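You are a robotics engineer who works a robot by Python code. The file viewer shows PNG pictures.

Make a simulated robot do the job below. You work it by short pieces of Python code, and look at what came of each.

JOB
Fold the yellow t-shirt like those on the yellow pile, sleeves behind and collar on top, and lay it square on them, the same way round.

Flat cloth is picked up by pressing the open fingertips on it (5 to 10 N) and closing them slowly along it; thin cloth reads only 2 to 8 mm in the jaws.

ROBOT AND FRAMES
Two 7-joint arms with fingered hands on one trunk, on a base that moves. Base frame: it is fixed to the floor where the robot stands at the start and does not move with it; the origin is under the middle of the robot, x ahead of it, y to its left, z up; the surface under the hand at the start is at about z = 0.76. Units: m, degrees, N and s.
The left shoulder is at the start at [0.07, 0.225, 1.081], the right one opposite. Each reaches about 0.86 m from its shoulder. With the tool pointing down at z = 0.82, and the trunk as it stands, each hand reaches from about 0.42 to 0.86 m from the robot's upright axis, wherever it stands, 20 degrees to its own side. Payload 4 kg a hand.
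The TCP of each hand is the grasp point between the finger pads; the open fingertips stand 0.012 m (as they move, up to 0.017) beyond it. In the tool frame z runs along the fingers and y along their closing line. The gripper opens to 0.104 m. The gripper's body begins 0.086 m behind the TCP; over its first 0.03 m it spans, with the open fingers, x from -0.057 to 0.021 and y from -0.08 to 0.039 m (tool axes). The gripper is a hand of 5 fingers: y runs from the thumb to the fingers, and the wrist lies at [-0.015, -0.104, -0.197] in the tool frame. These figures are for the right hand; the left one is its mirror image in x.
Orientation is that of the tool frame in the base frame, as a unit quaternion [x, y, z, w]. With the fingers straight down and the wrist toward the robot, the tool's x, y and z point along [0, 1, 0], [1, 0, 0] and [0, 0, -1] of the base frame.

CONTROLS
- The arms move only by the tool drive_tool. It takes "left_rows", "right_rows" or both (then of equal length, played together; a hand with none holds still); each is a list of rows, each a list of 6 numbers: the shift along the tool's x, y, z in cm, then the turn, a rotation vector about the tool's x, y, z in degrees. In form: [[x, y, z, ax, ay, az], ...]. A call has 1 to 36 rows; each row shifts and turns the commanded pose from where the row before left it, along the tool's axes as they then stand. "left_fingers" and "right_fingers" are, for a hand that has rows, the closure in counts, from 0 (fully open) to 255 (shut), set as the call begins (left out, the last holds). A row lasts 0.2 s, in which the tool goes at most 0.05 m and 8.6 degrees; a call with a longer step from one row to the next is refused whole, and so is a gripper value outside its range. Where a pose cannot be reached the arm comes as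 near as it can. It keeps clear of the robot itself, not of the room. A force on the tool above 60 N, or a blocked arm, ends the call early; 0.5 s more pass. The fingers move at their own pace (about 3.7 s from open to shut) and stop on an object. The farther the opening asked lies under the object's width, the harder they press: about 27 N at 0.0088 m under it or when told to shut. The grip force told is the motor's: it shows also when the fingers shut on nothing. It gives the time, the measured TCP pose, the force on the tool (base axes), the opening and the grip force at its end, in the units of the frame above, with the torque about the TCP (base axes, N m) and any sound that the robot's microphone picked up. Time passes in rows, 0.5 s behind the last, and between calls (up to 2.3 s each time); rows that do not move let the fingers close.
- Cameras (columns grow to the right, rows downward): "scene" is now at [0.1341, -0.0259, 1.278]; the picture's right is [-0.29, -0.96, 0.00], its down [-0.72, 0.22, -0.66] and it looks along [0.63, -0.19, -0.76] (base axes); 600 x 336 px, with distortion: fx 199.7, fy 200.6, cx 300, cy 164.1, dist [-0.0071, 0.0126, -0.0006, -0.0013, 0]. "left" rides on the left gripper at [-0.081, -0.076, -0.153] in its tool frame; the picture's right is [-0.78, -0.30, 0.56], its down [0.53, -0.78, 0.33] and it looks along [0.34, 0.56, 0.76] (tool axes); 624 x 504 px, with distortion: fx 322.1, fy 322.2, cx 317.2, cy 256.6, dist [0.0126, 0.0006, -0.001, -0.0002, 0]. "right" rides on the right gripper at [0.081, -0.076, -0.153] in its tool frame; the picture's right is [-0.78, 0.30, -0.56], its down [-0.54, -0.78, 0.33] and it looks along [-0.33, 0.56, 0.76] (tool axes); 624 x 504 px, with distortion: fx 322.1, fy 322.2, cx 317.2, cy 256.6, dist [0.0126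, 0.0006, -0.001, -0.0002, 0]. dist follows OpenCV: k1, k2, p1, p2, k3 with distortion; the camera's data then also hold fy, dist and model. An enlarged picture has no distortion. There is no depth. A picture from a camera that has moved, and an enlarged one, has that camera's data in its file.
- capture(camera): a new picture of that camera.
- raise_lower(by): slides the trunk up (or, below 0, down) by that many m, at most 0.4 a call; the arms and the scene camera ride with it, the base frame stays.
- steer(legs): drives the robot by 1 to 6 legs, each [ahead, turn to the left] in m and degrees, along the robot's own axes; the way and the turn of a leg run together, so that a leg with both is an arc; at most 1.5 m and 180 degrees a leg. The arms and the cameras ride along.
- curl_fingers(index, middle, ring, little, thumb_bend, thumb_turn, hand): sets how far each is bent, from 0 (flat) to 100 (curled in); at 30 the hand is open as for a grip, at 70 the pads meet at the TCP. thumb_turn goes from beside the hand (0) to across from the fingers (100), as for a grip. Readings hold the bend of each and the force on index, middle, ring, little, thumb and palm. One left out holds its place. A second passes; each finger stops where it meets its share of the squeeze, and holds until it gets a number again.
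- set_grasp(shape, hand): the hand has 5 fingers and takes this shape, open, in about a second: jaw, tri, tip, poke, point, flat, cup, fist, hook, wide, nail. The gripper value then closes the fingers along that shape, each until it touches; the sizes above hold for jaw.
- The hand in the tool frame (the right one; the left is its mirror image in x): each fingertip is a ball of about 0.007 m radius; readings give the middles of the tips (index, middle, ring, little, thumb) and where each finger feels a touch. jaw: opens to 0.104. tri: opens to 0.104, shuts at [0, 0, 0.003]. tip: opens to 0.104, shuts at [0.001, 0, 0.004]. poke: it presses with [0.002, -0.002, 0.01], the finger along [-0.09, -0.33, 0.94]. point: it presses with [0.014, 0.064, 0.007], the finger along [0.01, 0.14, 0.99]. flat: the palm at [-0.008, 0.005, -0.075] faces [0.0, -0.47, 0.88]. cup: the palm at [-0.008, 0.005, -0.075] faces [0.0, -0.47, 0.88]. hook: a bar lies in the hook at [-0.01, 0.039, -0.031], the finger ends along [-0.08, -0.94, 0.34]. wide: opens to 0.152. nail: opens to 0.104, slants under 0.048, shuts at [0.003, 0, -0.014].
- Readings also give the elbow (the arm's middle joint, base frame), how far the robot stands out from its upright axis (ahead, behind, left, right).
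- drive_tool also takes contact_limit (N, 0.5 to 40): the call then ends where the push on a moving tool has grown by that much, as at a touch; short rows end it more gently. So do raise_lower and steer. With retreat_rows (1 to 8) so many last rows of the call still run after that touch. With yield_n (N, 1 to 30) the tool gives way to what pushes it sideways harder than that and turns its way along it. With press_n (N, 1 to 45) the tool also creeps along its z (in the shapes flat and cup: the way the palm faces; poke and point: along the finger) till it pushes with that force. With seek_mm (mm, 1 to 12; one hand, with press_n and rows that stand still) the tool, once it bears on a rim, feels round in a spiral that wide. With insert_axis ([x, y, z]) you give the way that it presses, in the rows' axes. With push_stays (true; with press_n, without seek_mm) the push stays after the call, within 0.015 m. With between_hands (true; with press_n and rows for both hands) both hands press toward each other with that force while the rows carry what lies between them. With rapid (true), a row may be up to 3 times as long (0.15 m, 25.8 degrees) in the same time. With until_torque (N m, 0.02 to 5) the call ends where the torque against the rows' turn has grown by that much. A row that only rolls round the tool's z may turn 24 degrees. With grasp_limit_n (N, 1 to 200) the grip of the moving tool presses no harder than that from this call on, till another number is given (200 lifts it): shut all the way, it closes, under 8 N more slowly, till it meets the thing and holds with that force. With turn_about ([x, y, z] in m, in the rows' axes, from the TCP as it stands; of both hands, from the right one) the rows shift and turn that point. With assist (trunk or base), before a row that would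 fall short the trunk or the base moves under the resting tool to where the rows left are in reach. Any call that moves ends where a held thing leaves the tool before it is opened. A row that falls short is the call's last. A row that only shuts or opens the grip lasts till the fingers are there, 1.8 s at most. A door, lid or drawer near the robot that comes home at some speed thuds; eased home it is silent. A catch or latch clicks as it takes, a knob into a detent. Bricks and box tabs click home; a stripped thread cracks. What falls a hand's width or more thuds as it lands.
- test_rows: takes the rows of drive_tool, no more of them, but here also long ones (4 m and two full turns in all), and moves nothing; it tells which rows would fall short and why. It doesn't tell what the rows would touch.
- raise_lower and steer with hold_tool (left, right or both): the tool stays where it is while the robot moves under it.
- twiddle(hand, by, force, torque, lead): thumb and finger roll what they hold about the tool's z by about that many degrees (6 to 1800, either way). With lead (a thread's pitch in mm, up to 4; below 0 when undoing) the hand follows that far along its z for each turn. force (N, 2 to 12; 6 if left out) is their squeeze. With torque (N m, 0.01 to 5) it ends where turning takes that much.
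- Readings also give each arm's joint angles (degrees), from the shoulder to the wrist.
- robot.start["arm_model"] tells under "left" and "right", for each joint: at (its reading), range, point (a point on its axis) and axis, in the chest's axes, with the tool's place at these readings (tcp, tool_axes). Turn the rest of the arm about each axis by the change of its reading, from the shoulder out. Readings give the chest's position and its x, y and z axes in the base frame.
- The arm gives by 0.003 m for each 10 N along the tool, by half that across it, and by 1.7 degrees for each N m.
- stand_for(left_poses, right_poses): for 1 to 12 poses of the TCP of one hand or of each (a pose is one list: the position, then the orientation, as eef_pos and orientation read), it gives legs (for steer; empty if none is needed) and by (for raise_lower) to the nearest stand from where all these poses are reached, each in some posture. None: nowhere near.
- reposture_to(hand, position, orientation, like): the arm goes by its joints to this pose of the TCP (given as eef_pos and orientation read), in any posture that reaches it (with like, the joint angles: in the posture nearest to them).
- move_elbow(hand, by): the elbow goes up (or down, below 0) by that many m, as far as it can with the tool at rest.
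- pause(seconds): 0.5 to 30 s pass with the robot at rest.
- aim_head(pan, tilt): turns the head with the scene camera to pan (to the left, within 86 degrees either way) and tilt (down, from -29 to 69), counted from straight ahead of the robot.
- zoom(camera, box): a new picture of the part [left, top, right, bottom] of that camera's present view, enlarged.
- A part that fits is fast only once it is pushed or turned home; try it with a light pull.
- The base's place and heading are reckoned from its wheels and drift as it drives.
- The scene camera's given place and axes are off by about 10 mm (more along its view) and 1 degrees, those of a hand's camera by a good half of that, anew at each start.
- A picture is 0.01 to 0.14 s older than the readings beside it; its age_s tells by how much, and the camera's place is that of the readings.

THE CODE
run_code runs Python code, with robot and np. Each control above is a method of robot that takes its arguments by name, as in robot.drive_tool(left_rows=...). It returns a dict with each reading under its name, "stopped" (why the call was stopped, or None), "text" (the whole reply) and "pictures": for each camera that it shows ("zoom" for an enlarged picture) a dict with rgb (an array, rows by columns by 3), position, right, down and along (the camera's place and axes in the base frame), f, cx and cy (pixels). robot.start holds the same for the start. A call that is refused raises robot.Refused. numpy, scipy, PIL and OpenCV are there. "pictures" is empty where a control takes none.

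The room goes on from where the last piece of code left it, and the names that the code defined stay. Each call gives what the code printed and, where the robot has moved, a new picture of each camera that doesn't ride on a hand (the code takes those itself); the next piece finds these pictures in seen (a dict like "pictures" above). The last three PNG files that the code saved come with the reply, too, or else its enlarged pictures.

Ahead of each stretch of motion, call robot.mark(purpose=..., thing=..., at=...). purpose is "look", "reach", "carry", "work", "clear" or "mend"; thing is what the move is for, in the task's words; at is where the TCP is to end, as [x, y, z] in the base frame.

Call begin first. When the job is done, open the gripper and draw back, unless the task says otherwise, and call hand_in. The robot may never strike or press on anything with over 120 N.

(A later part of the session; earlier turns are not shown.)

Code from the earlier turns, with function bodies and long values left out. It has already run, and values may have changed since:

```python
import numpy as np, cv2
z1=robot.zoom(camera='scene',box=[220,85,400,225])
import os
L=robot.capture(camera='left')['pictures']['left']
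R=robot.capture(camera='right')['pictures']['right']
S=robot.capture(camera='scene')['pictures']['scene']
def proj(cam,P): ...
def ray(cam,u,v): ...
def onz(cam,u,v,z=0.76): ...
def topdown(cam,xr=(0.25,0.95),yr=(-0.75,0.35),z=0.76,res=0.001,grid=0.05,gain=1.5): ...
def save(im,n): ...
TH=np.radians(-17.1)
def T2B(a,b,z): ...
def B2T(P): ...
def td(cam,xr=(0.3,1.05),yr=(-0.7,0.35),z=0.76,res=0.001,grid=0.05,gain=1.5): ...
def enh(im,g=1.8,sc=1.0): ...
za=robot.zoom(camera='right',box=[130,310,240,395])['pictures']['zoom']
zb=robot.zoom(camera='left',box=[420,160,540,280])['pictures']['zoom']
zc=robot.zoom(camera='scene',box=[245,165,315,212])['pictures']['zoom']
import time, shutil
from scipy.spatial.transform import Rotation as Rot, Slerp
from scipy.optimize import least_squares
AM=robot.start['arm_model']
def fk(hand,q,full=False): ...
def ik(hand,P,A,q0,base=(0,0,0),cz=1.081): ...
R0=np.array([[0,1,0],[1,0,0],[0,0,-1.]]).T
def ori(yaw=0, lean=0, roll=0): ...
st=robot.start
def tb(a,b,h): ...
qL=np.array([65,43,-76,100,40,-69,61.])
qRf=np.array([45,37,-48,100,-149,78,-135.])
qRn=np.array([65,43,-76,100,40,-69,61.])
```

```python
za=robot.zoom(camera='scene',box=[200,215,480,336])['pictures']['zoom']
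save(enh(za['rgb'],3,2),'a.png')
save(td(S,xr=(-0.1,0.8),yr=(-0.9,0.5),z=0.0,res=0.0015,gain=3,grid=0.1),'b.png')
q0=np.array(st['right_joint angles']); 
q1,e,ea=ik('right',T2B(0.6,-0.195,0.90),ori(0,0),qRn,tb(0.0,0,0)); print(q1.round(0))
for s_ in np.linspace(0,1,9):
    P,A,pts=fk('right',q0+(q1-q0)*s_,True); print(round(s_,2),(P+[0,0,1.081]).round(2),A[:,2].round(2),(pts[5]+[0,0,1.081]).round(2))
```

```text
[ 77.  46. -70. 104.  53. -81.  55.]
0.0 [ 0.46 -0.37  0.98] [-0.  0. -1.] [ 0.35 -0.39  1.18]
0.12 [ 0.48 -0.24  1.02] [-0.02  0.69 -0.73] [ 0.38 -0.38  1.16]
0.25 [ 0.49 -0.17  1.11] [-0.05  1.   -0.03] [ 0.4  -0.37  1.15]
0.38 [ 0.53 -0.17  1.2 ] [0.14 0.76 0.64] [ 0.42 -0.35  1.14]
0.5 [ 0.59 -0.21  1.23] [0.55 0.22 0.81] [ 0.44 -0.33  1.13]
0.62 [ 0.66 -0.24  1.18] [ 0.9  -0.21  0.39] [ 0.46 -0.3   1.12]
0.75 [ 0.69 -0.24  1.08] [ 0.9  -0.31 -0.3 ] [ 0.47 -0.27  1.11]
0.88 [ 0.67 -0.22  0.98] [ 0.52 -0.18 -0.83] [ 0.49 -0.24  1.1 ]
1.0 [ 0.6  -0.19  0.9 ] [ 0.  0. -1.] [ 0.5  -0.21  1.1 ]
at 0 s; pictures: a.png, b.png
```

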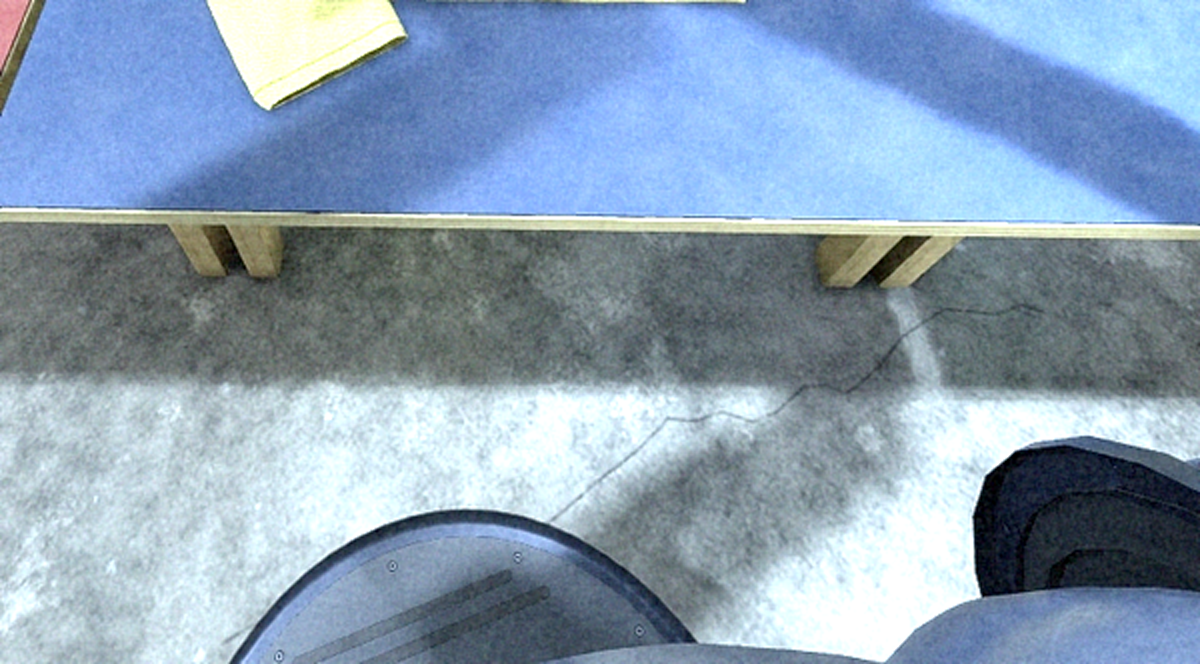

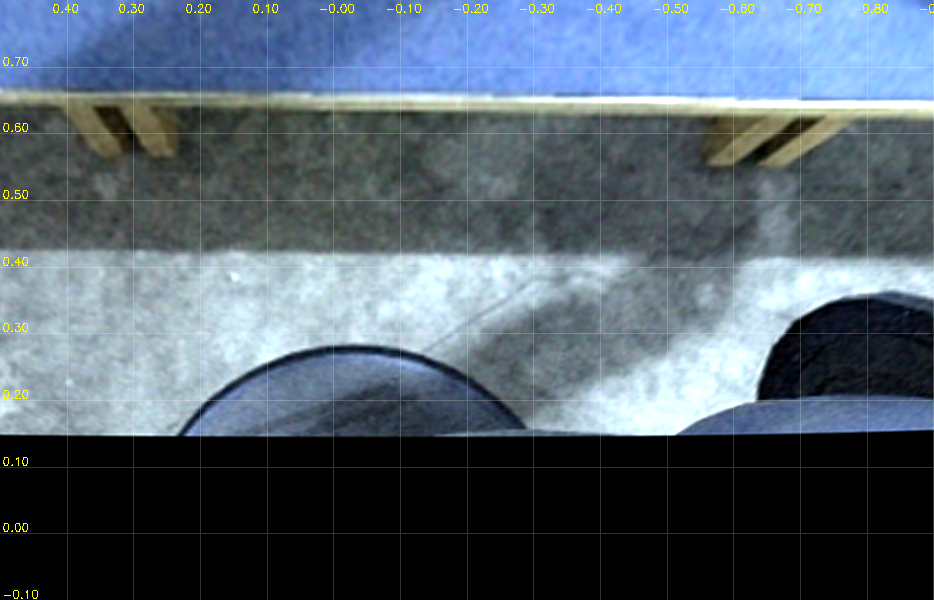

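```python
robot.mark(purpose='reach',thing='yellow t-shirt',at=list(T2B(0.6,-0.195,0.86)))
r=robot.steer(legs=[[0.07,-17.3]])
print(r['text'])
S2=robot.capture(camera='scene')['pictures']['scene']
L2=robot.capture(camera='left')['pictures']['left']
R2=robot.capture(camera='right')['pictures']['right']
save(td(S2),'td.png'); save(enh(L2['rgb'],2),'L.png'); save(enh(R2['rgb'],1.6),'R.png')
```

```text
time: 2.0
left_eef_pos: [0.6536, -0.0675, 1.0229]
left_orientation: [0.803, 0.596, -0.001, -0.001]
left_wrist_force: [-0.8, 0.9, 0.6]
left_torque: [-0.03, -0.08, -0.08]
left_finger_gap: 0.1037
left_finger_force: 0.1
left_shape: jaw
left_bend: [30.0, 30.0, 30.0, 30.0, 30.0, 97.0]
left_finger forces: [0.0, 0.0, 0.0, 0.0, 0.0, 0.0]
left_fingertips: [[-0.0063, 0.058, 0.0024], [0.0116, 0.0591, 0.0041], [0.0276, 0.0602, -0.0001], [0.0432, 0.0565, -0.0194], [0.0004, -0.0592, 0.0022]]
left_joint angles: [90.0, 32.7, -64.9, 101.4, 60.6, -98.5, 59.8]
left_elbow: [0.524, 0.256, 1.09]
right_eef_pos: [0.3986, -0.4991, 0.9817]
right_orientation: [0.804, 0.595, 0.0, 0.0]
right_wrist_force: [-0.1, -1.5, 1.3]
right_torque: [0.18, -0.01, 0.11]
right_finger_gap: 0.1037
right_finger_force: 0.0
right_shape: jaw
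right_bend: [30.0, 30.0, 30.0, 30.0, 30.0, 97.0]
right_finger forces: [0.0, 0.1, 0.1, 0.1, 0.0, 0.0]
right_fingertips: [[0.0066, 0.0582, 0.0027], [-0.011, 0.0593, 0.0042], [-0.028, 0.0589, 0.0004], [-0.0432, 0.0573, -0.0197], [0.0, -0.0587, 0.0018]]
right_joint angles: [40.2, 79.5, -15.5, 122.9, -105.5, 85.7, -144.8]
right_elbow: [0.029, -0.572, 1.044]
trunk travel left (down, up): [-0.576, 0.364]
robot x, y, heading: [0.0687, -0.0089, -16.9]
stands out: [0.65, 0.27, 0.46, 0.62]
chest position: [0.0683, -0.0098, 1.081]
chest axes: [[0.9563, -0.2923, 0.0001], [0.2923, 0.9563, -0.0003], [0.0, 0.0003, 1.0]]
head pan, tilt: [-17.1, 49.0]
at 2 s; pictures: scene, td.png, L.png, R.png
```

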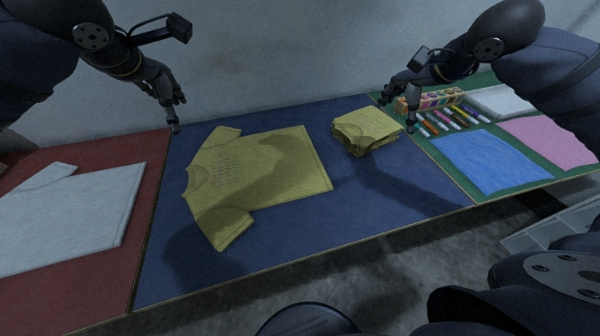

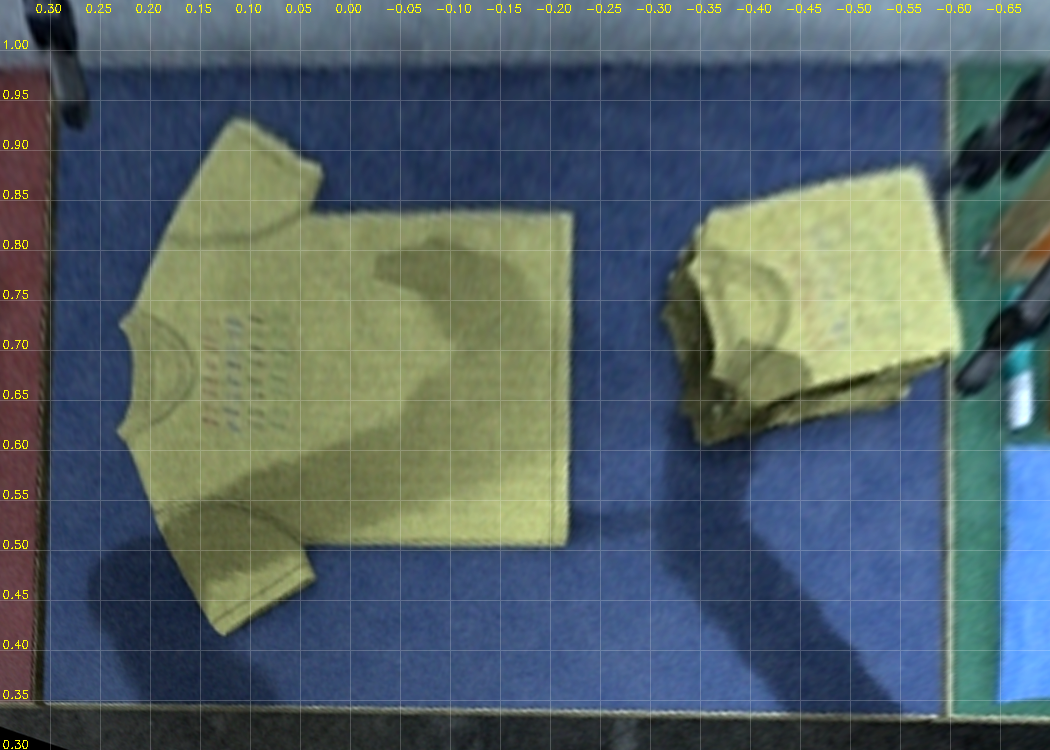

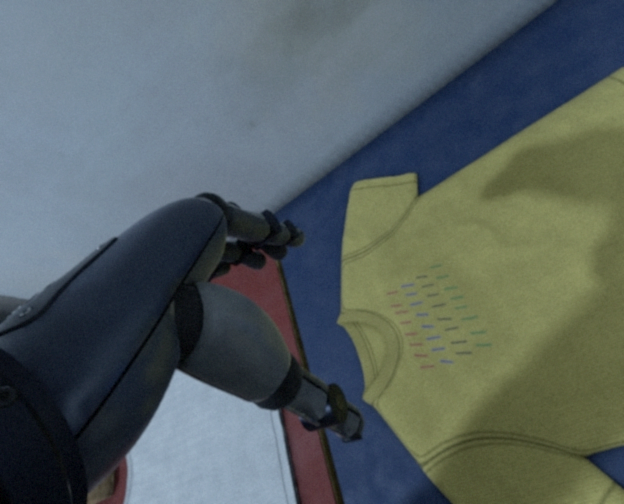

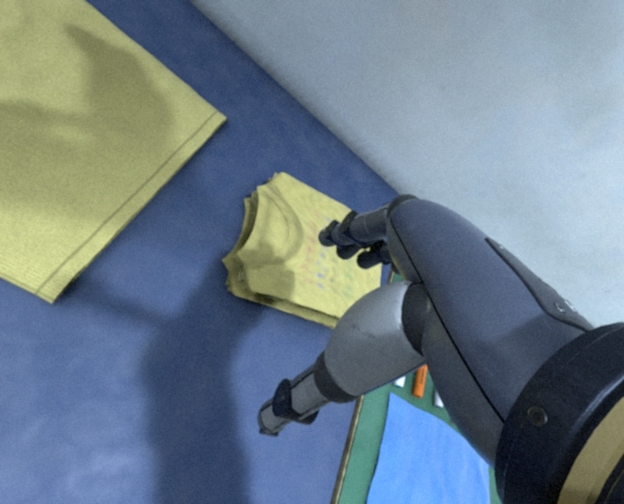

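```python
ZP_s=robot.zoom(camera='scene',box=[322,98,412,162])['pictures']['zoom']
ZP_r=robot.zoom(camera='right',box=[210,160,400,340])['pictures']['zoom']
save(enh(ZP_s['rgb'],1.6,2),'a.png'); save(enh(ZP_r['rgb'],1.2,2),'b.png')
save(td(S2,xr=(-0.4,0.8),yr=(-1.8,0.3),z=0.0,res=0.002,gain=3,grid=0.1),'c.png')
```

```text
at 2 s; pictures: a.png, b.png, c.png
```

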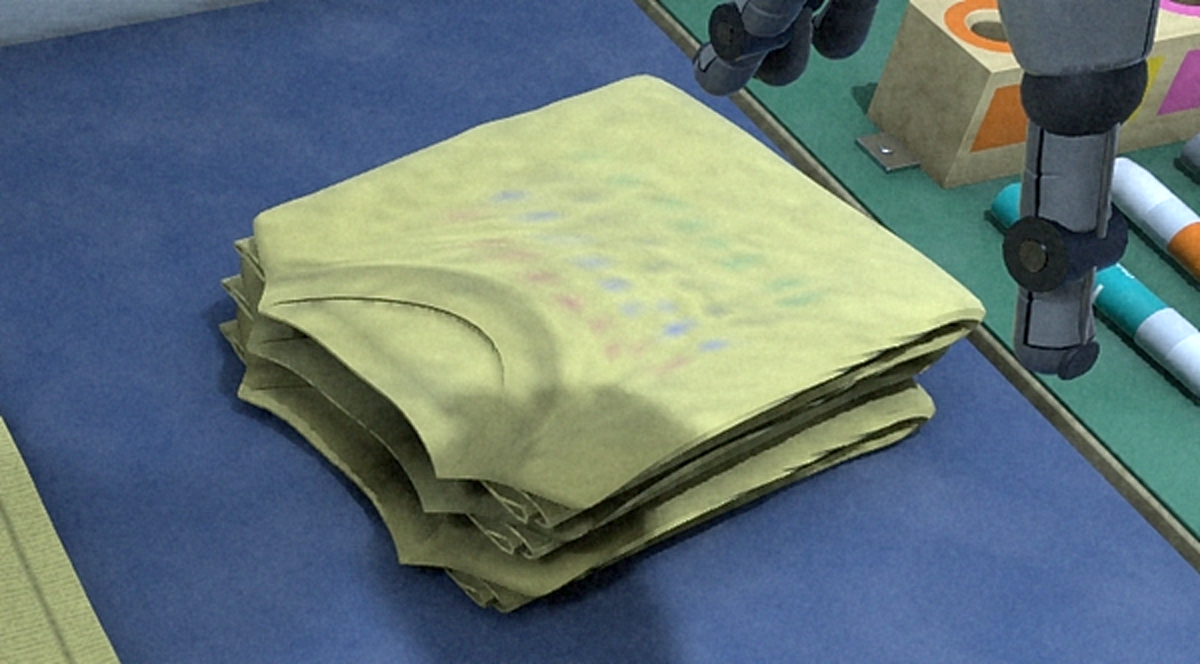

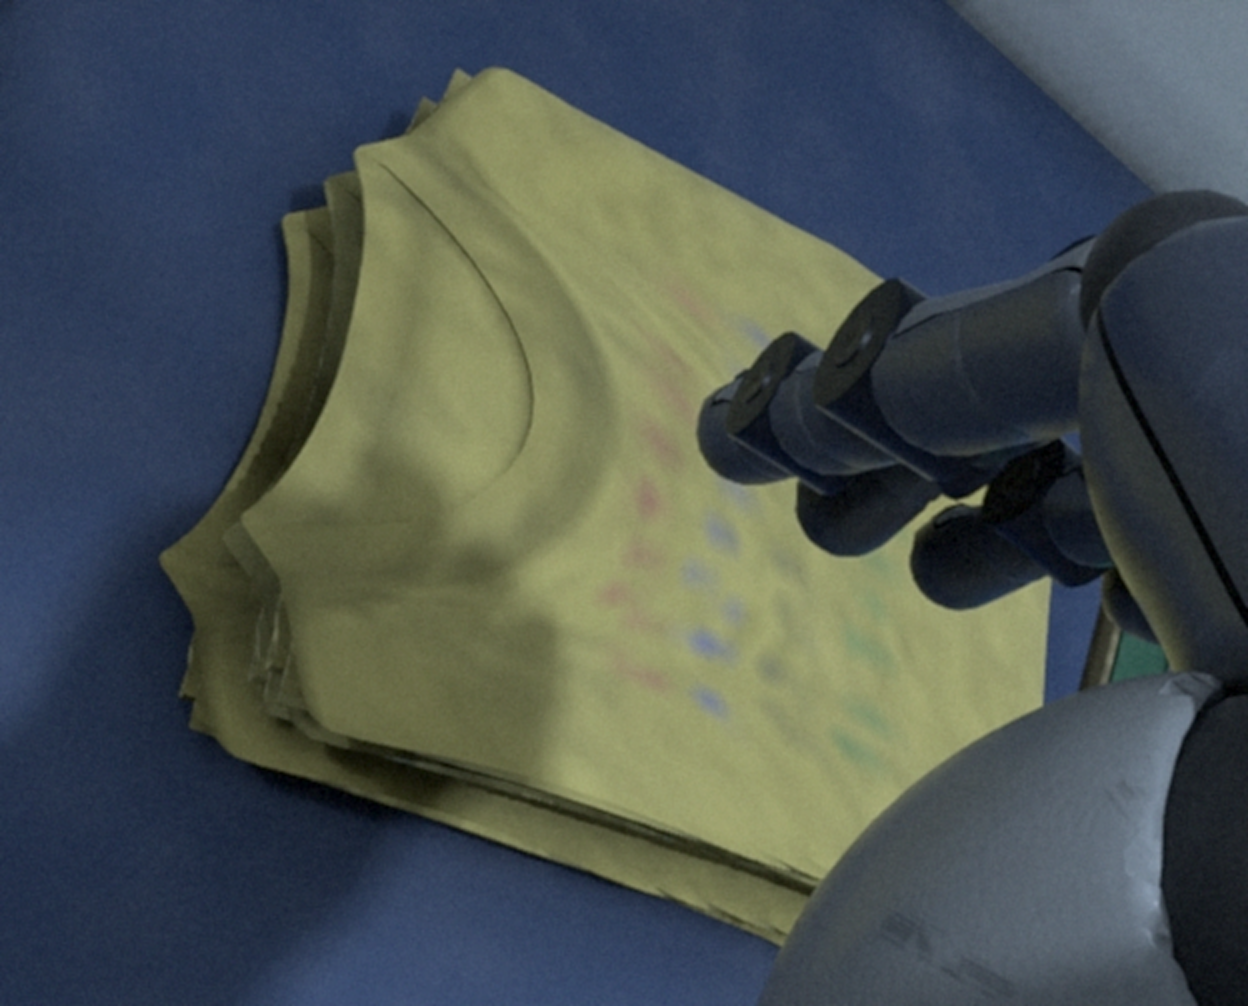

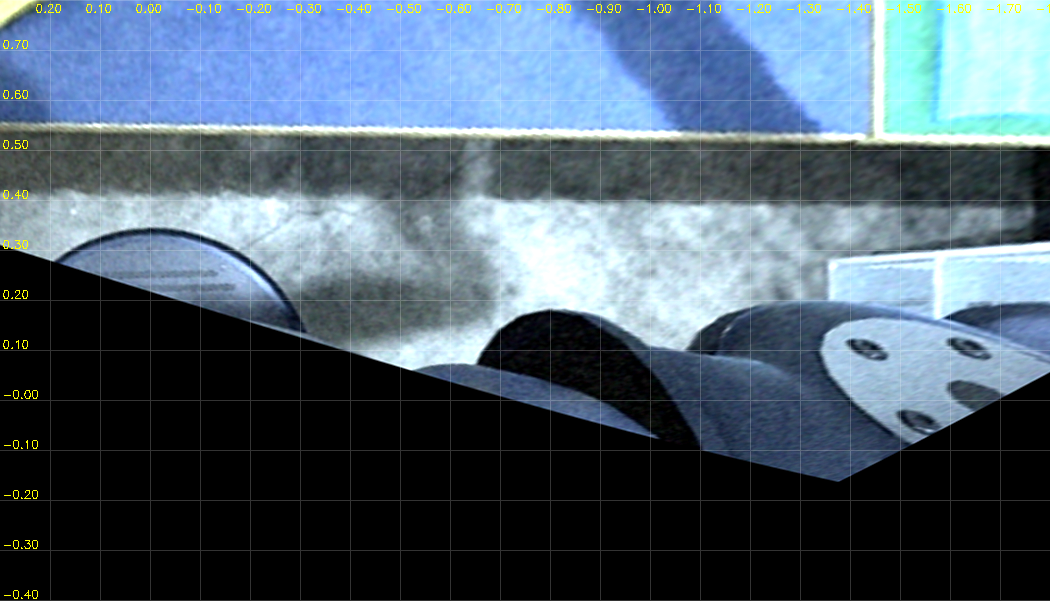

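```python
last=r
def pose(hand,rd=None):
    rd=rd or last
    return np.array(rd[hand+'_eef_pos'],float),Rot.from_quat(rd[hand+'_orientation']).as_matrix()
def mkrows(P0,A0,poses):
    rows=[]
    for P,A in poses:
        rows.append(list(np.r_[A0.T@(P-P0)*100,np.degrees(Rot.from_matrix(A0.T@A).as_rotvec())].astype(float)))
        P0,A0=P,A
    return rows
def interp(P0,A0,P1,A1,n,ease=True):
    sl=Slerp([0,1],Rot.from_matrix([A0,A1])); out=[]
    for i in range(1,n+1):
        s=i/n
        if ease: s=0.5*s+0.5*(3*s*s-2*s**3)
        out.append((P0+(P1-P0)*s,sl(s).as_matrix()))
    return out
def rep(rd=None):
    rd=rd or last
    print('t',rd['time'],'stopped',rd['stopped'],'chest',rd['chest position'])
    for h in ['left','right']:
        P,A=pose(h,rd)
        print(h,'abz',B2T(P).round(4),'zaxis',B2T(A[:,2]).round(2),'yaxis',B2T(A[:,1]).round(2),'F',B2T(np.array(rd[h+'_wrist_force'])).round(1),'gap',rd[h+'_finger_gap'],'grip',rd[h+'_finger_force'],'ff',rd[h+'_finger forces'],'q',rd[h+'_joint angles'])
    extra=[l for l in rd['text'].split('\n') if not l.startswith(('left_','right_','time','trunk','robot x','stands','chest','head'))]
    if extra: print(extra)
def cap(c): return robot.capture(camera=c)['pictures'][c]
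Pr=T2B(0.60,-0.195,0.86)
try:
    last=robot.reposture_to(hand='right',position=list(Pr),orientation=list(Rot.from_matrix(ori(0,0)).as_quat()),like=[68,50,-72,117,44,-82,64])
    rep()
except robot.Refused as e: print('refused',e)
```

```text
t 7.4 stopped None chest [0.0685, -0.0102, 1.0813]
left abz [0.6449 0.127  1.0228] zaxis [-0. -0. -1.] yaxis [ 1.  0. -0.] F [ 0.9  0.3 -0.2] gap 0.1037 grip 0.2 ff [0.0, 0.1, 0.1, 0.0, 0.1, 0.1] q [90.0, 32.7, -64.9, 101.5, 60.5, -98.5, 59.8]
right abz [ 0.6001 -0.1952  0.8601] zaxis [-0.  0. -1.] yaxis [ 1. -0. -0.] F [ 0.2 -0.3 -1. ] gap 0.1037 grip 0.1 ff [0.0, 0.0, 0.0, 0.0, 0.0, 0.0] q [67.1, 54.1, -67.0, 119.4, 48.0, -81.8, 61.6]
at 7 s; pictures: scene
```

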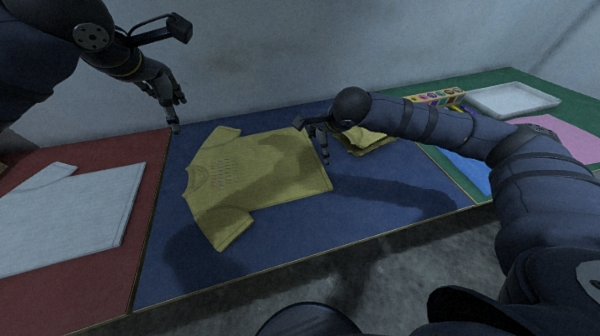

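```python
R3=cap('right')
def go(lp=None,rp=None,n=8,ease=True,start=None,**kw):
    global last
    args={}
    for h,p in (('left',lp),('right',rp)):
        if p is None: continue
        P0,A0=pose(h) if start is None or h not in start else start[h]
        poses=p if isinstance(p,list) else interp(P0,A0,p[0],p[1],n,ease)
        args[h+'_rows']=mkrows(P0,A0,poses)
    last=robot.drive_tool(**args,**kw)
    return last
robot.mark(purpose='reach',thing='yellow t-shirt, near fold line',at=list(T2B(0.6,0.18,0.765)))
go((T2B(0.60,0.18,0.815),ori()),(T2B(0.60,-0.195,0.815),ori()),n=10,left_fingers=135,right_fingers=135)
rep(); print(last['left_fingertips'],last['right_fingertips'])
L4=cap('left');R4=cap('right');S4=cap('scene')
save(enh(L4['rgb'],2,1.6),'L.png'); save(enh(R4['rgb'],1.6,1.6),'R.png')
save(np.hstack([td(L4,xr=(0.4,0.95),yr=(-0.05,0.3),gain=2,res=0.0007),td(R4,xr=(0.4,0.95),yr=(-0.35,0.05),res=0.0007)]),'td.png')
```

```text
t 9.8 stopped None chest [0.0685, -0.01, 1.0805]
left abz [0.5999 0.181  0.8151] zaxis [-0. -0. -1.] yaxis [ 1.  0. -0.] F [-0.4  0.2  0. ] gap 0.049 grip 0.0 ff [0.0, 0.0, 0.0, 0.1, 0.1, 0.0] q [65.7, 48.5, -73.7, 117.6, 41.0, -80.3, 67.6]
right abz [ 0.5995 -0.1949  0.8148] zaxis [-0.  0. -1.] yaxis [ 1.  0. -0.] F [-1.7 -2.5  1.8] gap 0.049 grip 0.0 ff [0.0, 0.0, 0.1, 0.0, 0.1, 0.0] q [61.9, 54.0, -69.2, 118.3, 42.1, -77.3, 62.9]
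["left joints allow a turn about the tool's z of: [220.0, -110.0]", "right joints allow a turn about the tool's z of: [110.0, -220.0]"]
[[-0.0056, 0.0304, 0.0044], [0.0113, 0.0322, 0.0048], [0.0274, 0.0321, 0.0006], [0.0418, 0.0344, -0.0128], [-0.0004, -0.0321, 0.003]] [[0.0059, 0.0308, 0.0047], [-0.0108, 0.0322, 0.0042], [-0.0272, 0.032, 0.0], [-0.0416, 0.0336, -0.0126], [0.0001, -0.0324, 0.0027]]
at 10 s; pictures: scene, L.png, R.png, td.png
```

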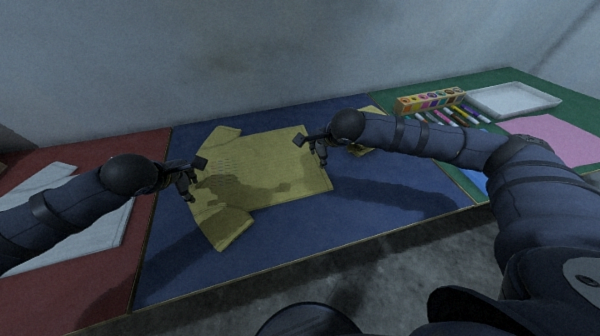

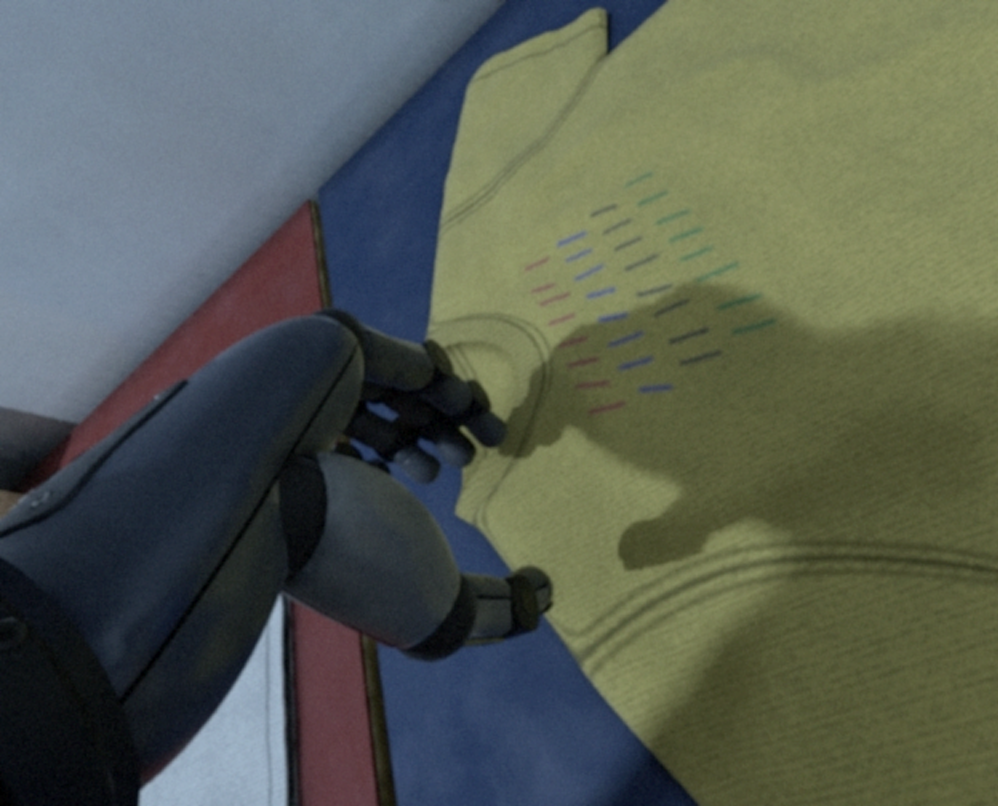

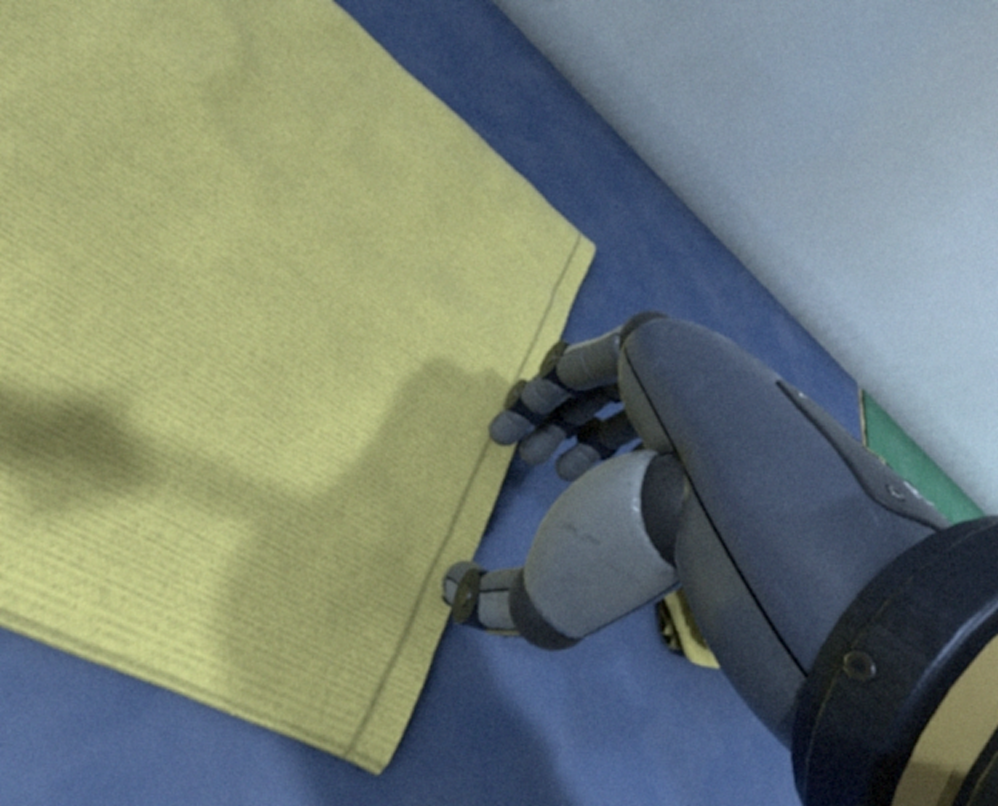

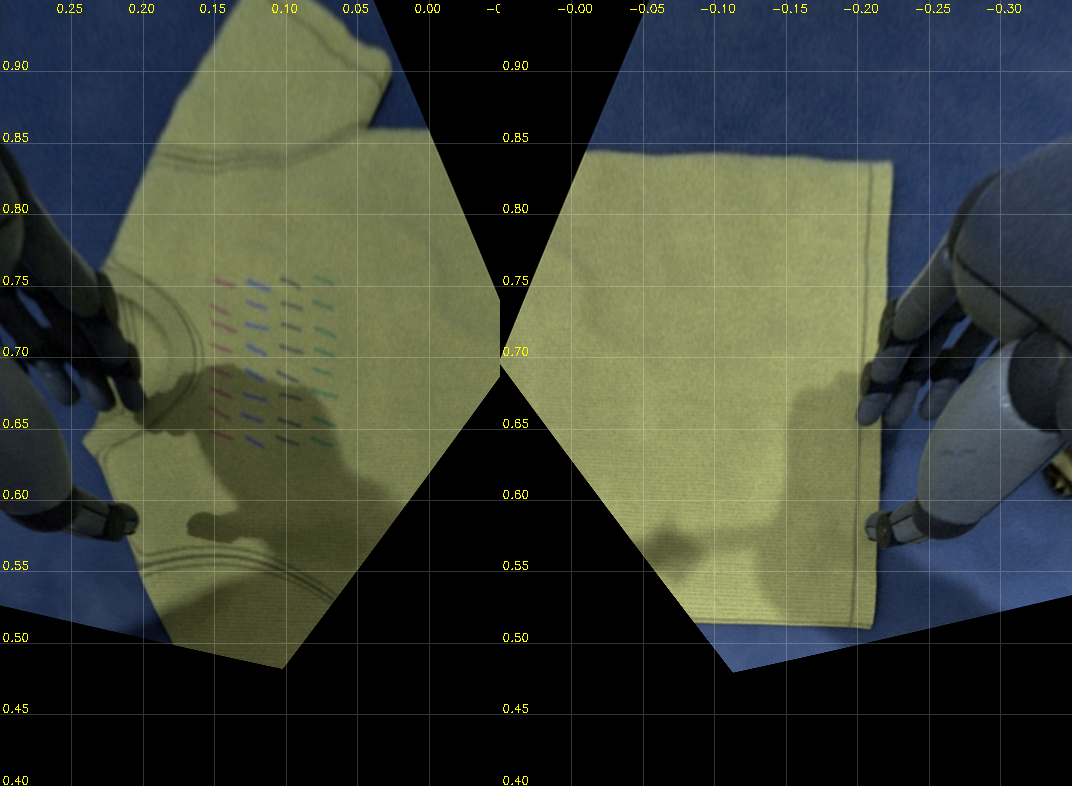

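```python
def tipsW(hand,rd):
    P,A=pose(hand,rd); return np.array(rd[hand+'_fingertips'])@A.T+P
ims=[]
for cam,h in ((L4,'left'),(R4,'right')):
    im=enh(cam['rgb'],2.6,4); uv=proj(cam,tipsW(h,last))
    for p,Pw in zip(uv,tipsW(h,last)):
        rad=0.007*cam['f']/((Pw-cam['position'])@cam['along'])
        cv2.circle(im,(int(p[0]*4+1.5),int(p[1]*4+1.5)),int(rad*4),(255,0,0),1)
    ims.append(im[220*4:410*4,230*4:390*4])
    print(uv.round(1))
save(np.hstack(ims),'a.png')
Z1=z1['pictures']['zoom']
# dash centres by colour in each top-down view, mapped back to pixels
def dashes(cam):
    res=0.0005; xr=(0.60,0.78); yr=(0.045,0.165)
    im=td(cam,xr=xr,yr=yr,res=res,grid=0,gain=1).astype(float)+3
    ratio=cv2.GaussianBlur(np.log(im[...,2]/im[...,1]),(0,0),2); ratio-=cv2.GaussianBlur(ratio,(0,0),15)
    from scipy import ndimage as ni
    lab,n=ni.label(ratio>0.35*ratio.max()); out=[]
    for i in range(1,n+1):
        m=lab==i
        if m.sum()<40: continue
        r_,c_=ni.center_of_mass(ratio*m); out.append((xr[1]-r_*res,yr[1]-c_*res,ratio[m].max()))
    return np.array(out)
for nm,c in dict(L=L,L2=L2,L4=L4,R=R,Z1=Z1).items():
    d=dashes(c); print(nm,len(d)); print(d[np.lexsort((d[:,0],d[:,1].round(2)))].round(4).tolist())
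```

```text
[[315.9 272. ]
 [295.6 283.4]
 [273.5 294.1]
 [242.9 297.2]
 [341.6 371.1]]
[[320.9 268.3]
 [341.6 279.6]
 [364.1 290.8]
 [393.8 294.9]
 [296.9 368.4]]
L 9
[[0.6523, 0.0614, 0.3083], [0.6399, 0.1215, 0.342], [0.6565, 0.1232, 0.3298], [0.6705, 0.1211, 0.2877], [0.6861, 0.1214, 0.3244], [0.7029, 0.1199, 0.3217], [0.7191, 0.1199, 0.2459], [0.7336, 0.1196, 0.2408], [0.7475, 0.1189, 0.302]]
L2 9
[[0.6391, 0.124, 0.3521], [0.6697, 0.1243, 0.3113], [0.6853, 0.1242, 0.3379], [0.7017, 0.1228, 0.301], [0.7183, 0.123, 0.289], [0.7328, 0.1225, 0.264], [0.7465, 0.1217, 0.2801], [0.6555, 0.1259, 0.3188], [0.6437, 0.1506, 0.1411]]
L4 9
[[0.6408, 0.1219, 0.4669], [0.6577, 0.1239, 0.4521], [0.6721, 0.1219, 0.3768], [0.6878, 0.1222, 0.4445], [0.7052, 0.1209, 0.3757], [0.7216, 0.1207, 0.3065], [0.7366, 0.1205, 0.2839], [0.7507, 0.1198, 0.3628], [0.6457, 0.1458, 0.1933]]
R 9
[[0.6363, 0.1119, 0.3966], [0.6524, 0.1136, 0.3648], [0.6663, 0.1122, 0.3078], [0.6815, 0.1118, 0.3594], [0.6978, 0.1109, 0.3152], [0.7138, 0.1108, 0.2732], [0.7281, 0.11, 0.2349], [0.7415, 0.1091, 0.2817], [0.6115, 0.1472, 0.2747]]
Z1 8
[[0.6283, 0.1128, 0.2499], [0.6443, 0.1147, 0.2047], [0.6586, 0.1127, 0.2002], [0.6738, 0.1132, 0.2586], [0.6908, 0.1122, 0.2465], [0.7064, 0.1119, 0.1919], [0.7209, 0.1115, 0.1578], [0.7346, 0.1117, 0.2456]]
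at 10 s; pictures: a.png
```

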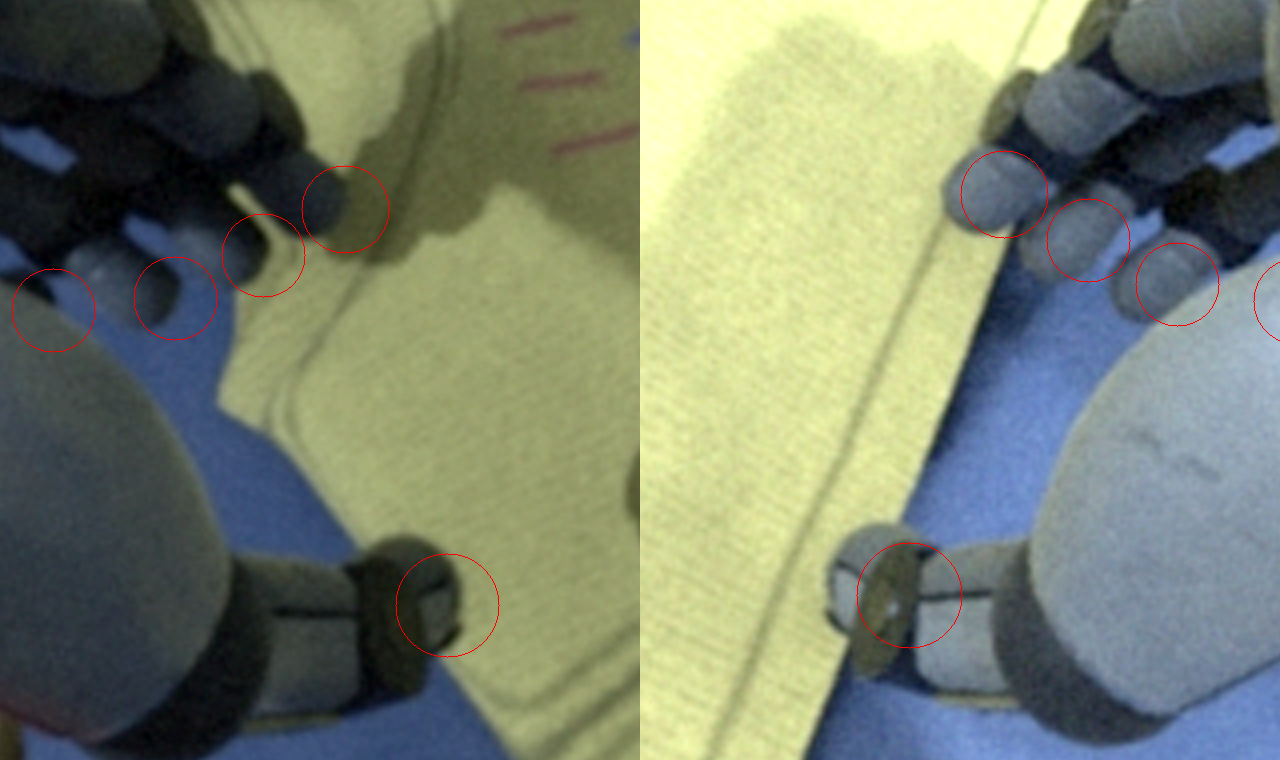

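```python
obs=[] # (camname, cam, station, key, uv)
def addo(cn,cam,stn,key,uv,sig=1.0): obs.append((cn,cam,stn,key,np.array(uv,float),sig))
for cn,c,stn in (('left',L,0),('left',L2,1),('left',L4,1),('right',R,0),('scene',Z1,0)):
    d=dashes(c); d=d[(abs(d[:,1]-0.118)<0.012)]; d=d[np.argsort(d[:,0])]
    for i in (0,3,7): addo(cn,c,stn,'d%d'%i,proj(c,T2B(d[i,0],d[i,1],0.76)),0.7)
for k,uv in dict(hn=(452,231),hf=(412,80),cn=(133,170),cf=(147,121),an=(253,230),sn=(187,290)).items(): addo('scene',Z1,0,k,uv,1.5)
for k,uv in dict(cf=(436,185),cn=(451,259),af=(572,58)).items(): addo('left',L,0,k,uv,1.5)
addo('right',R,0,'hn',(174,378))
for k,uv in dict(cf=(337,320),cn=(364,402),af=(418,195)).items(): addo('left',L2,1,k,uv,1.5)
for k,uv in dict(hn=(52,303),hf=(227,120)).items(): addo('right',R2,1,k,uv)
for k,uv in dict(hn=(381,774),hf=(596,247)).items(): addo('right',R4,1,k,np.array(uv)/1.6-0.2)
for k,uv in dict(cn=(455,514),af=(608,56)).items(): addo('left',L4,1,k,np.array(uv)/1.6-0.2)
for k,ab in dict(hn=(0.504,-0.217),hf=(0.837,-0.222),cn=(0.617,0.233),cf=(0.726,0.231),sn=(0.415,0.126)).items(): addo('scene',S2,1,k,proj(S2,T2B(*ab,0.76)),1.0)
for k,uv in dict(Pcf=(258,308),Pcn=(437,476),Bcn=(401,562),Bcf=(238,394),Pd0=(712,346),Pd1=(678,329)).items(): addo('scene',ZP_s,1,k,np.array(uv)/2-.25,2)
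for k,uv in dict(Pcf=(356,150),Pcn=(241,520),Bcn=(160,555),Bcf=(284,217),Pd0=(710,701),Pd1=(705,644)).items(): addo('right',ZP_r,1,k,np.array(uv)/2-.25,2)
fixed={}
for h,c,offs in (('left',L4,{0:(-10.7,-3.5),4:(-9.8,-4.5)}),('right',R4,{0:(-4.5,-1),4:(-7.5,-4.7),2:(-6,-.5)})):
    T_=tipsW(h,last)
    for i,o in offs.items():
        fixed[h+str(i)]=T_[i]; addo(h,c,1,h+str(i),proj(c,T_[i])+o,1.5)
keys=sorted({o[3] for o in obs}-set(fixed))
def corr(cam,p):
    c=dict(cam); M=np.array([cam['right'],cam['down'],cam['along']]).T
    c['position']=cam['position']+M@p[:3]; M2=M@Rot.from_rotvec(p[3:]).as_matrix()
    c['right'],c['down'],c['along']=M2.T; return c
CN=['scene','left','right']
def unpack(x): return {n:x[6*i:6*i+6] for i,n in enumerate(CN)},x[18:21],{k:x[21+3*i:24+3*i] for i,k in enumerate(keys)}
def res(x):
    cp,od,pts=unpack(x); out=[]
    for cn,cam,stn,k,uv,sig in obs:
        P=fixed[k] if k in fixed else pts[k]
        if stn==0: P=Rot.from_euler('z',od[2]).apply(P)+[od[0],od[1],0]
        out+=list((proj(corr(cam,cp[cn]),P)-uv)/sig)
    for n,s_ in zip(CN,(1,0.6,0.6)): out+=list(cp[n][:3]/(0.008*s_))+list(cp[n][3:]/np.radians(0.8*s_))
    out+=[od[0]/0.003,od[1]/0.003,od[2]/np.radians(0.3)]
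    zs=[pts[k][2] for k in keys if k[0] not in 'PB']; out+=list((np.array(zs)-np.mean(zs))/0.002)+[(np.mean(zs)-0.763)/0.005]
    return np.array(out)
x0=np.r_[np.zeros(21),np.concatenate([onz(*[(o[1],*o[4]) for o in obs if o[3]==k][0]) for k in keys])]
sol=least_squares(res,x0,x_scale=0.01)
CP,od,pts=unpack(sol.x); print('rms',np.sqrt(np.mean(sol.fun**2)),od)
for n in CN: print(n,(CP[n][:3]*1000).round(1),np.degrees(CP[n][3:]).round(2))
for k in keys: print(k,B2T(pts[k]).round(4))
```

```text
rms 0.4474441035944719 [ 0.00111219 -0.00139975 -0.00221945]
scene [-0.6 -1.2  3.8] [ 0.33 -0.15  1.33]
left [ 4.6  3.  -1.4] [ 0.29  0.36 -0.12]
right [ 4.1  1.2 -4.7] [ 0.24 -0.16 -0.  ]
Bcf [ 0.7324 -0.3078  0.765 ]
Bcn [ 0.6339 -0.3241  0.7659]
Pcf [ 0.7307 -0.3106  0.805 ]
Pcn [ 0.6312 -0.3298  0.8054]
Pd0 [ 0.6494 -0.4399  0.8169]
Pd1 [ 0.6615 -0.4339  0.8169]
af [0.8542 0.0381 0.7595]
an [0.5143 0.0509 0.7611]
cf [0.7475 0.2317 0.7601]
cn [0.6335 0.2353 0.7609]
d0 [0.6347 0.1172 0.7615]
d3 [0.6805 0.1172 0.7618]
d7 [0.7411 0.1146 0.7623]
hf [ 0.8391 -0.2265  0.7619]
hn [ 0.5085 -0.2135  0.7603]
sn [0.4264 0.1299 0.7611]
at 10 s; pictures: none, as the robot has not moved
```

```python
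def C(cam,n): return corr(cam,CP[n])
def capc(n): return C(cap(n),n)
zs=C(ZP_s,'scene')
for k,uv,z in [('far shoulder',(255,218),0.81),('far fold',(645,75),0.81),('near fold',(985,312),0.808),('near shoulder',(585,510),0.808),('bottom near shoulder',(510,610),0.761),('bottom near fold',(933,415),0.766)]:
    print(k,B2T(onz(zs,uv[0]/2,uv[1]/2,z)).round(4))
save(np.hstack([td(zs,xr=(0.55,0.9),yr=(-0.62,-0.27),z=0.81,res=0.0006,gain=1.3),td(C(ZP_r,'right'),xr=(0.55,0.9),yr=(-0.62,-0.27),z=0.81,res=0.0006,gain=1.3)]),'a.png')
save(np.hstack([td(C(L4,'left'),xr=(0.4,0.95),yr=(-0.05,0.3),gain=2,res=0.0007,z=0.761),td(C(R4,'right'),xr=(0.4,0.95),yr=(-0.35,0.05),res=0.0007,z=0.761)]),'td.png')
```

```text
far shoulder [ 0.7746 -0.3282  0.81  ]
far fold [ 0.81  -0.513  0.81 ]
near fold [ 0.643  -0.5479  0.808 ]
near shoulder [ 0.6   -0.365  0.808]
bottom near shoulder [ 0.6049 -0.3515  0.761 ]
bottom near fold [ 0.6385 -0.5408  0.766 ]
at 10 s; pictures: a.png, td.png
```

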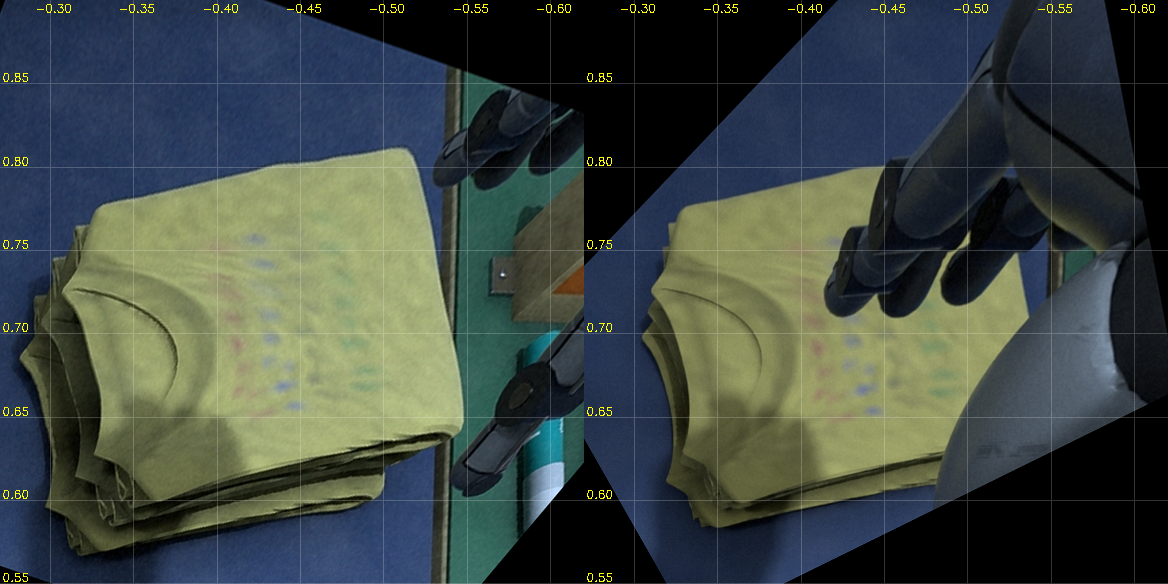

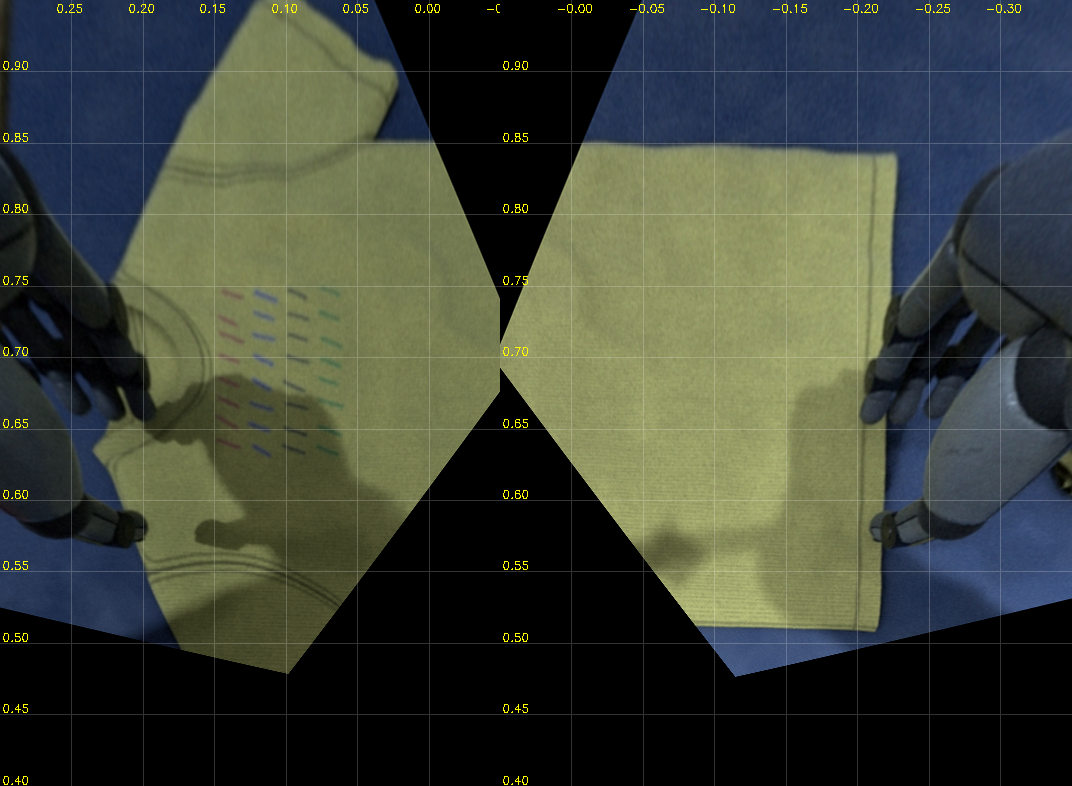

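```python
A1=ori(-2,1.5)
go((T2B(0.5985,0.18,0.778),A1),(T2B(0.585,-0.19,0.778),A1),n=4)
rep()
last=robot.drive_tool(left_rows=[[0]*6]*6,right_rows=[[0]*6]*6,press_n=7)
rep(); print(last['text'])
```

```text
t 11.1 stopped None chest [0.0684, -0.0101, 1.0809]
left abz [0.5992 0.1793 0.7779] zaxis [ 0.03  0.   -1.  ] yaxis [ 1.   -0.04  0.03] F [-0.6  0.2  0.5] gap 0.049 grip 0.1 ff [0.0, 0.1, 0.0, 0.0, 0.0, 0.1] q [62.1, 49.1, -77.1, 116.8, 34.5, -74.0, 68.1]
right abz [ 0.5852 -0.1906  0.778 ] zaxis [ 0.03 -0.01 -1.  ] yaxis [ 1.   -0.03  0.03] F [ 0.5 -2.   4.3] gap 0.049 grip 0.0 ff [0.0, 0.1, 0.1, 0.0, 0.0, 0.0] q [56.6, 53.8, -71.4, 120.3, 33.3, -76.3, 68.7]
["left joints allow a turn about the tool's z of: [220.0, -110.0]", "right joints allow a turn about the tool's z of: [110.0, -220.0]"]
t 12.4 stopped None chest [0.0676, -0.0102, 1.0809]
left abz [0.5995 0.1791 0.7731] zaxis [ 0.03 -0.   -1.  ] yaxis [ 1.   -0.04  0.03] F [-0.2  0.6  8.2] gap 0.0494 grip 0.0 ff [0.0, 0.0, 0.0, 0.0, 0.1, 0.1] q [61.5, 49.0, -77.1, 116.2, 34.2, -73.3, 68.0]
right abz [ 0.5847 -0.1909  0.7742] zaxis [ 0.03 -0.01 -1.  ] yaxis [ 1.   -0.03  0.03] F [ 1.1 -0.9  3.7] gap 0.049 grip 0.0 ff [0.1, 0.1, 0.0, 0.0, 0.0, 0.0] q [56.1, 53.7, -71.6, 120.0, 32.7, -75.8, 68.8]
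["left joints allow a turn about the tool's z of: [220.0, -110.0]", "right joints allow a turn about the tool's z of: [110.0, -220.0]"]
time: 12.4
left_eef_pos: [0.6257, -0.0051, 0.7731]
left_orientation: [0.817, 0.577, 0.008, 0.011]
left_wrist_force: [0.0, 0.6, 8.2]
left_mean force: [-0.02, 1.1, 4.42]
left_torque: [-0.05, 0.21, 0.09]
left_finger_gap: 0.0494
left_finger_force: 0.0
left_shape: jaw
left_bend: [51.0, 51.0, 51.0, 51.0, 50.0, 100.0]
left_finger forces: [0.0, 0.0, 0.0, 0.0, 0.1, 0.1]
left_fingertips: [[-0.0056, 0.0304, 0.0044], [0.0113, 0.0322, 0.0048], [0.0274, 0.0321, 0.0006], [0.0418, 0.0344, -0.0128], [0.0005, -0.0332, 0.0031]]
left_joint angles: [61.5, 49.0, -77.1, 116.2, 34.2, -73.3, 68.0]
left_elbow: [0.467, 0.35, 0.974]
right_eef_pos: [0.5027, -0.3544, 0.7742]
right_orientation: [0.814, 0.581, 0.006, 0.013]
right_wrist_force: [0.8, -1.2, 3.7]
right_mean force: [0.46, -2.22, 3.81]
right_torque: [0.15, 0.23, 0.18]
right_finger_gap: 0.049
right_finger_force: 0.0
right_shape: jaw
right_bend: [51.0, 51.0, 51.0, 51.0, 51.0, 100.0]
right_finger forces: [0.1, 0.1, 0.0, 0.0, 0.0, 0.0]
right_fingertips: [[0.0059, 0.0308, 0.0047], [-0.0108, 0.0322, 0.0042], [-0.0272, 0.032, 0.0], [-0.0416, 0.0336, -0.0126], [0.0001, -0.0324, 0.0027]]
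right_joint angles: [56.1, 53.7, -71.6, 120.0, 32.7, -75.8, 68.8]
right_elbow: [0.165, -0.542, 0.9691]
left joints allow a turn about the tool's z of: [220.0, -110.0]
right joints allow a turn about the tool's z of: [110.0, -220.0]
trunk travel left (down, up): [-0.576, 0.364]
robot x, y, heading: [0.0687, -0.0089, -16.9]
stands out: [0.6, 0.27, 0.53, 0.55]
chest position: [0.0676, -0.0102, 1.0809]
chest axes: [[0.9562, -0.2926, 0.0007], [0.2926, 0.9562, 0.0003], [-0.0008, -0.0001, 1.0]]
head pan, tilt: [-17.1, 49.0]
at 12 s; pictures: scene
```

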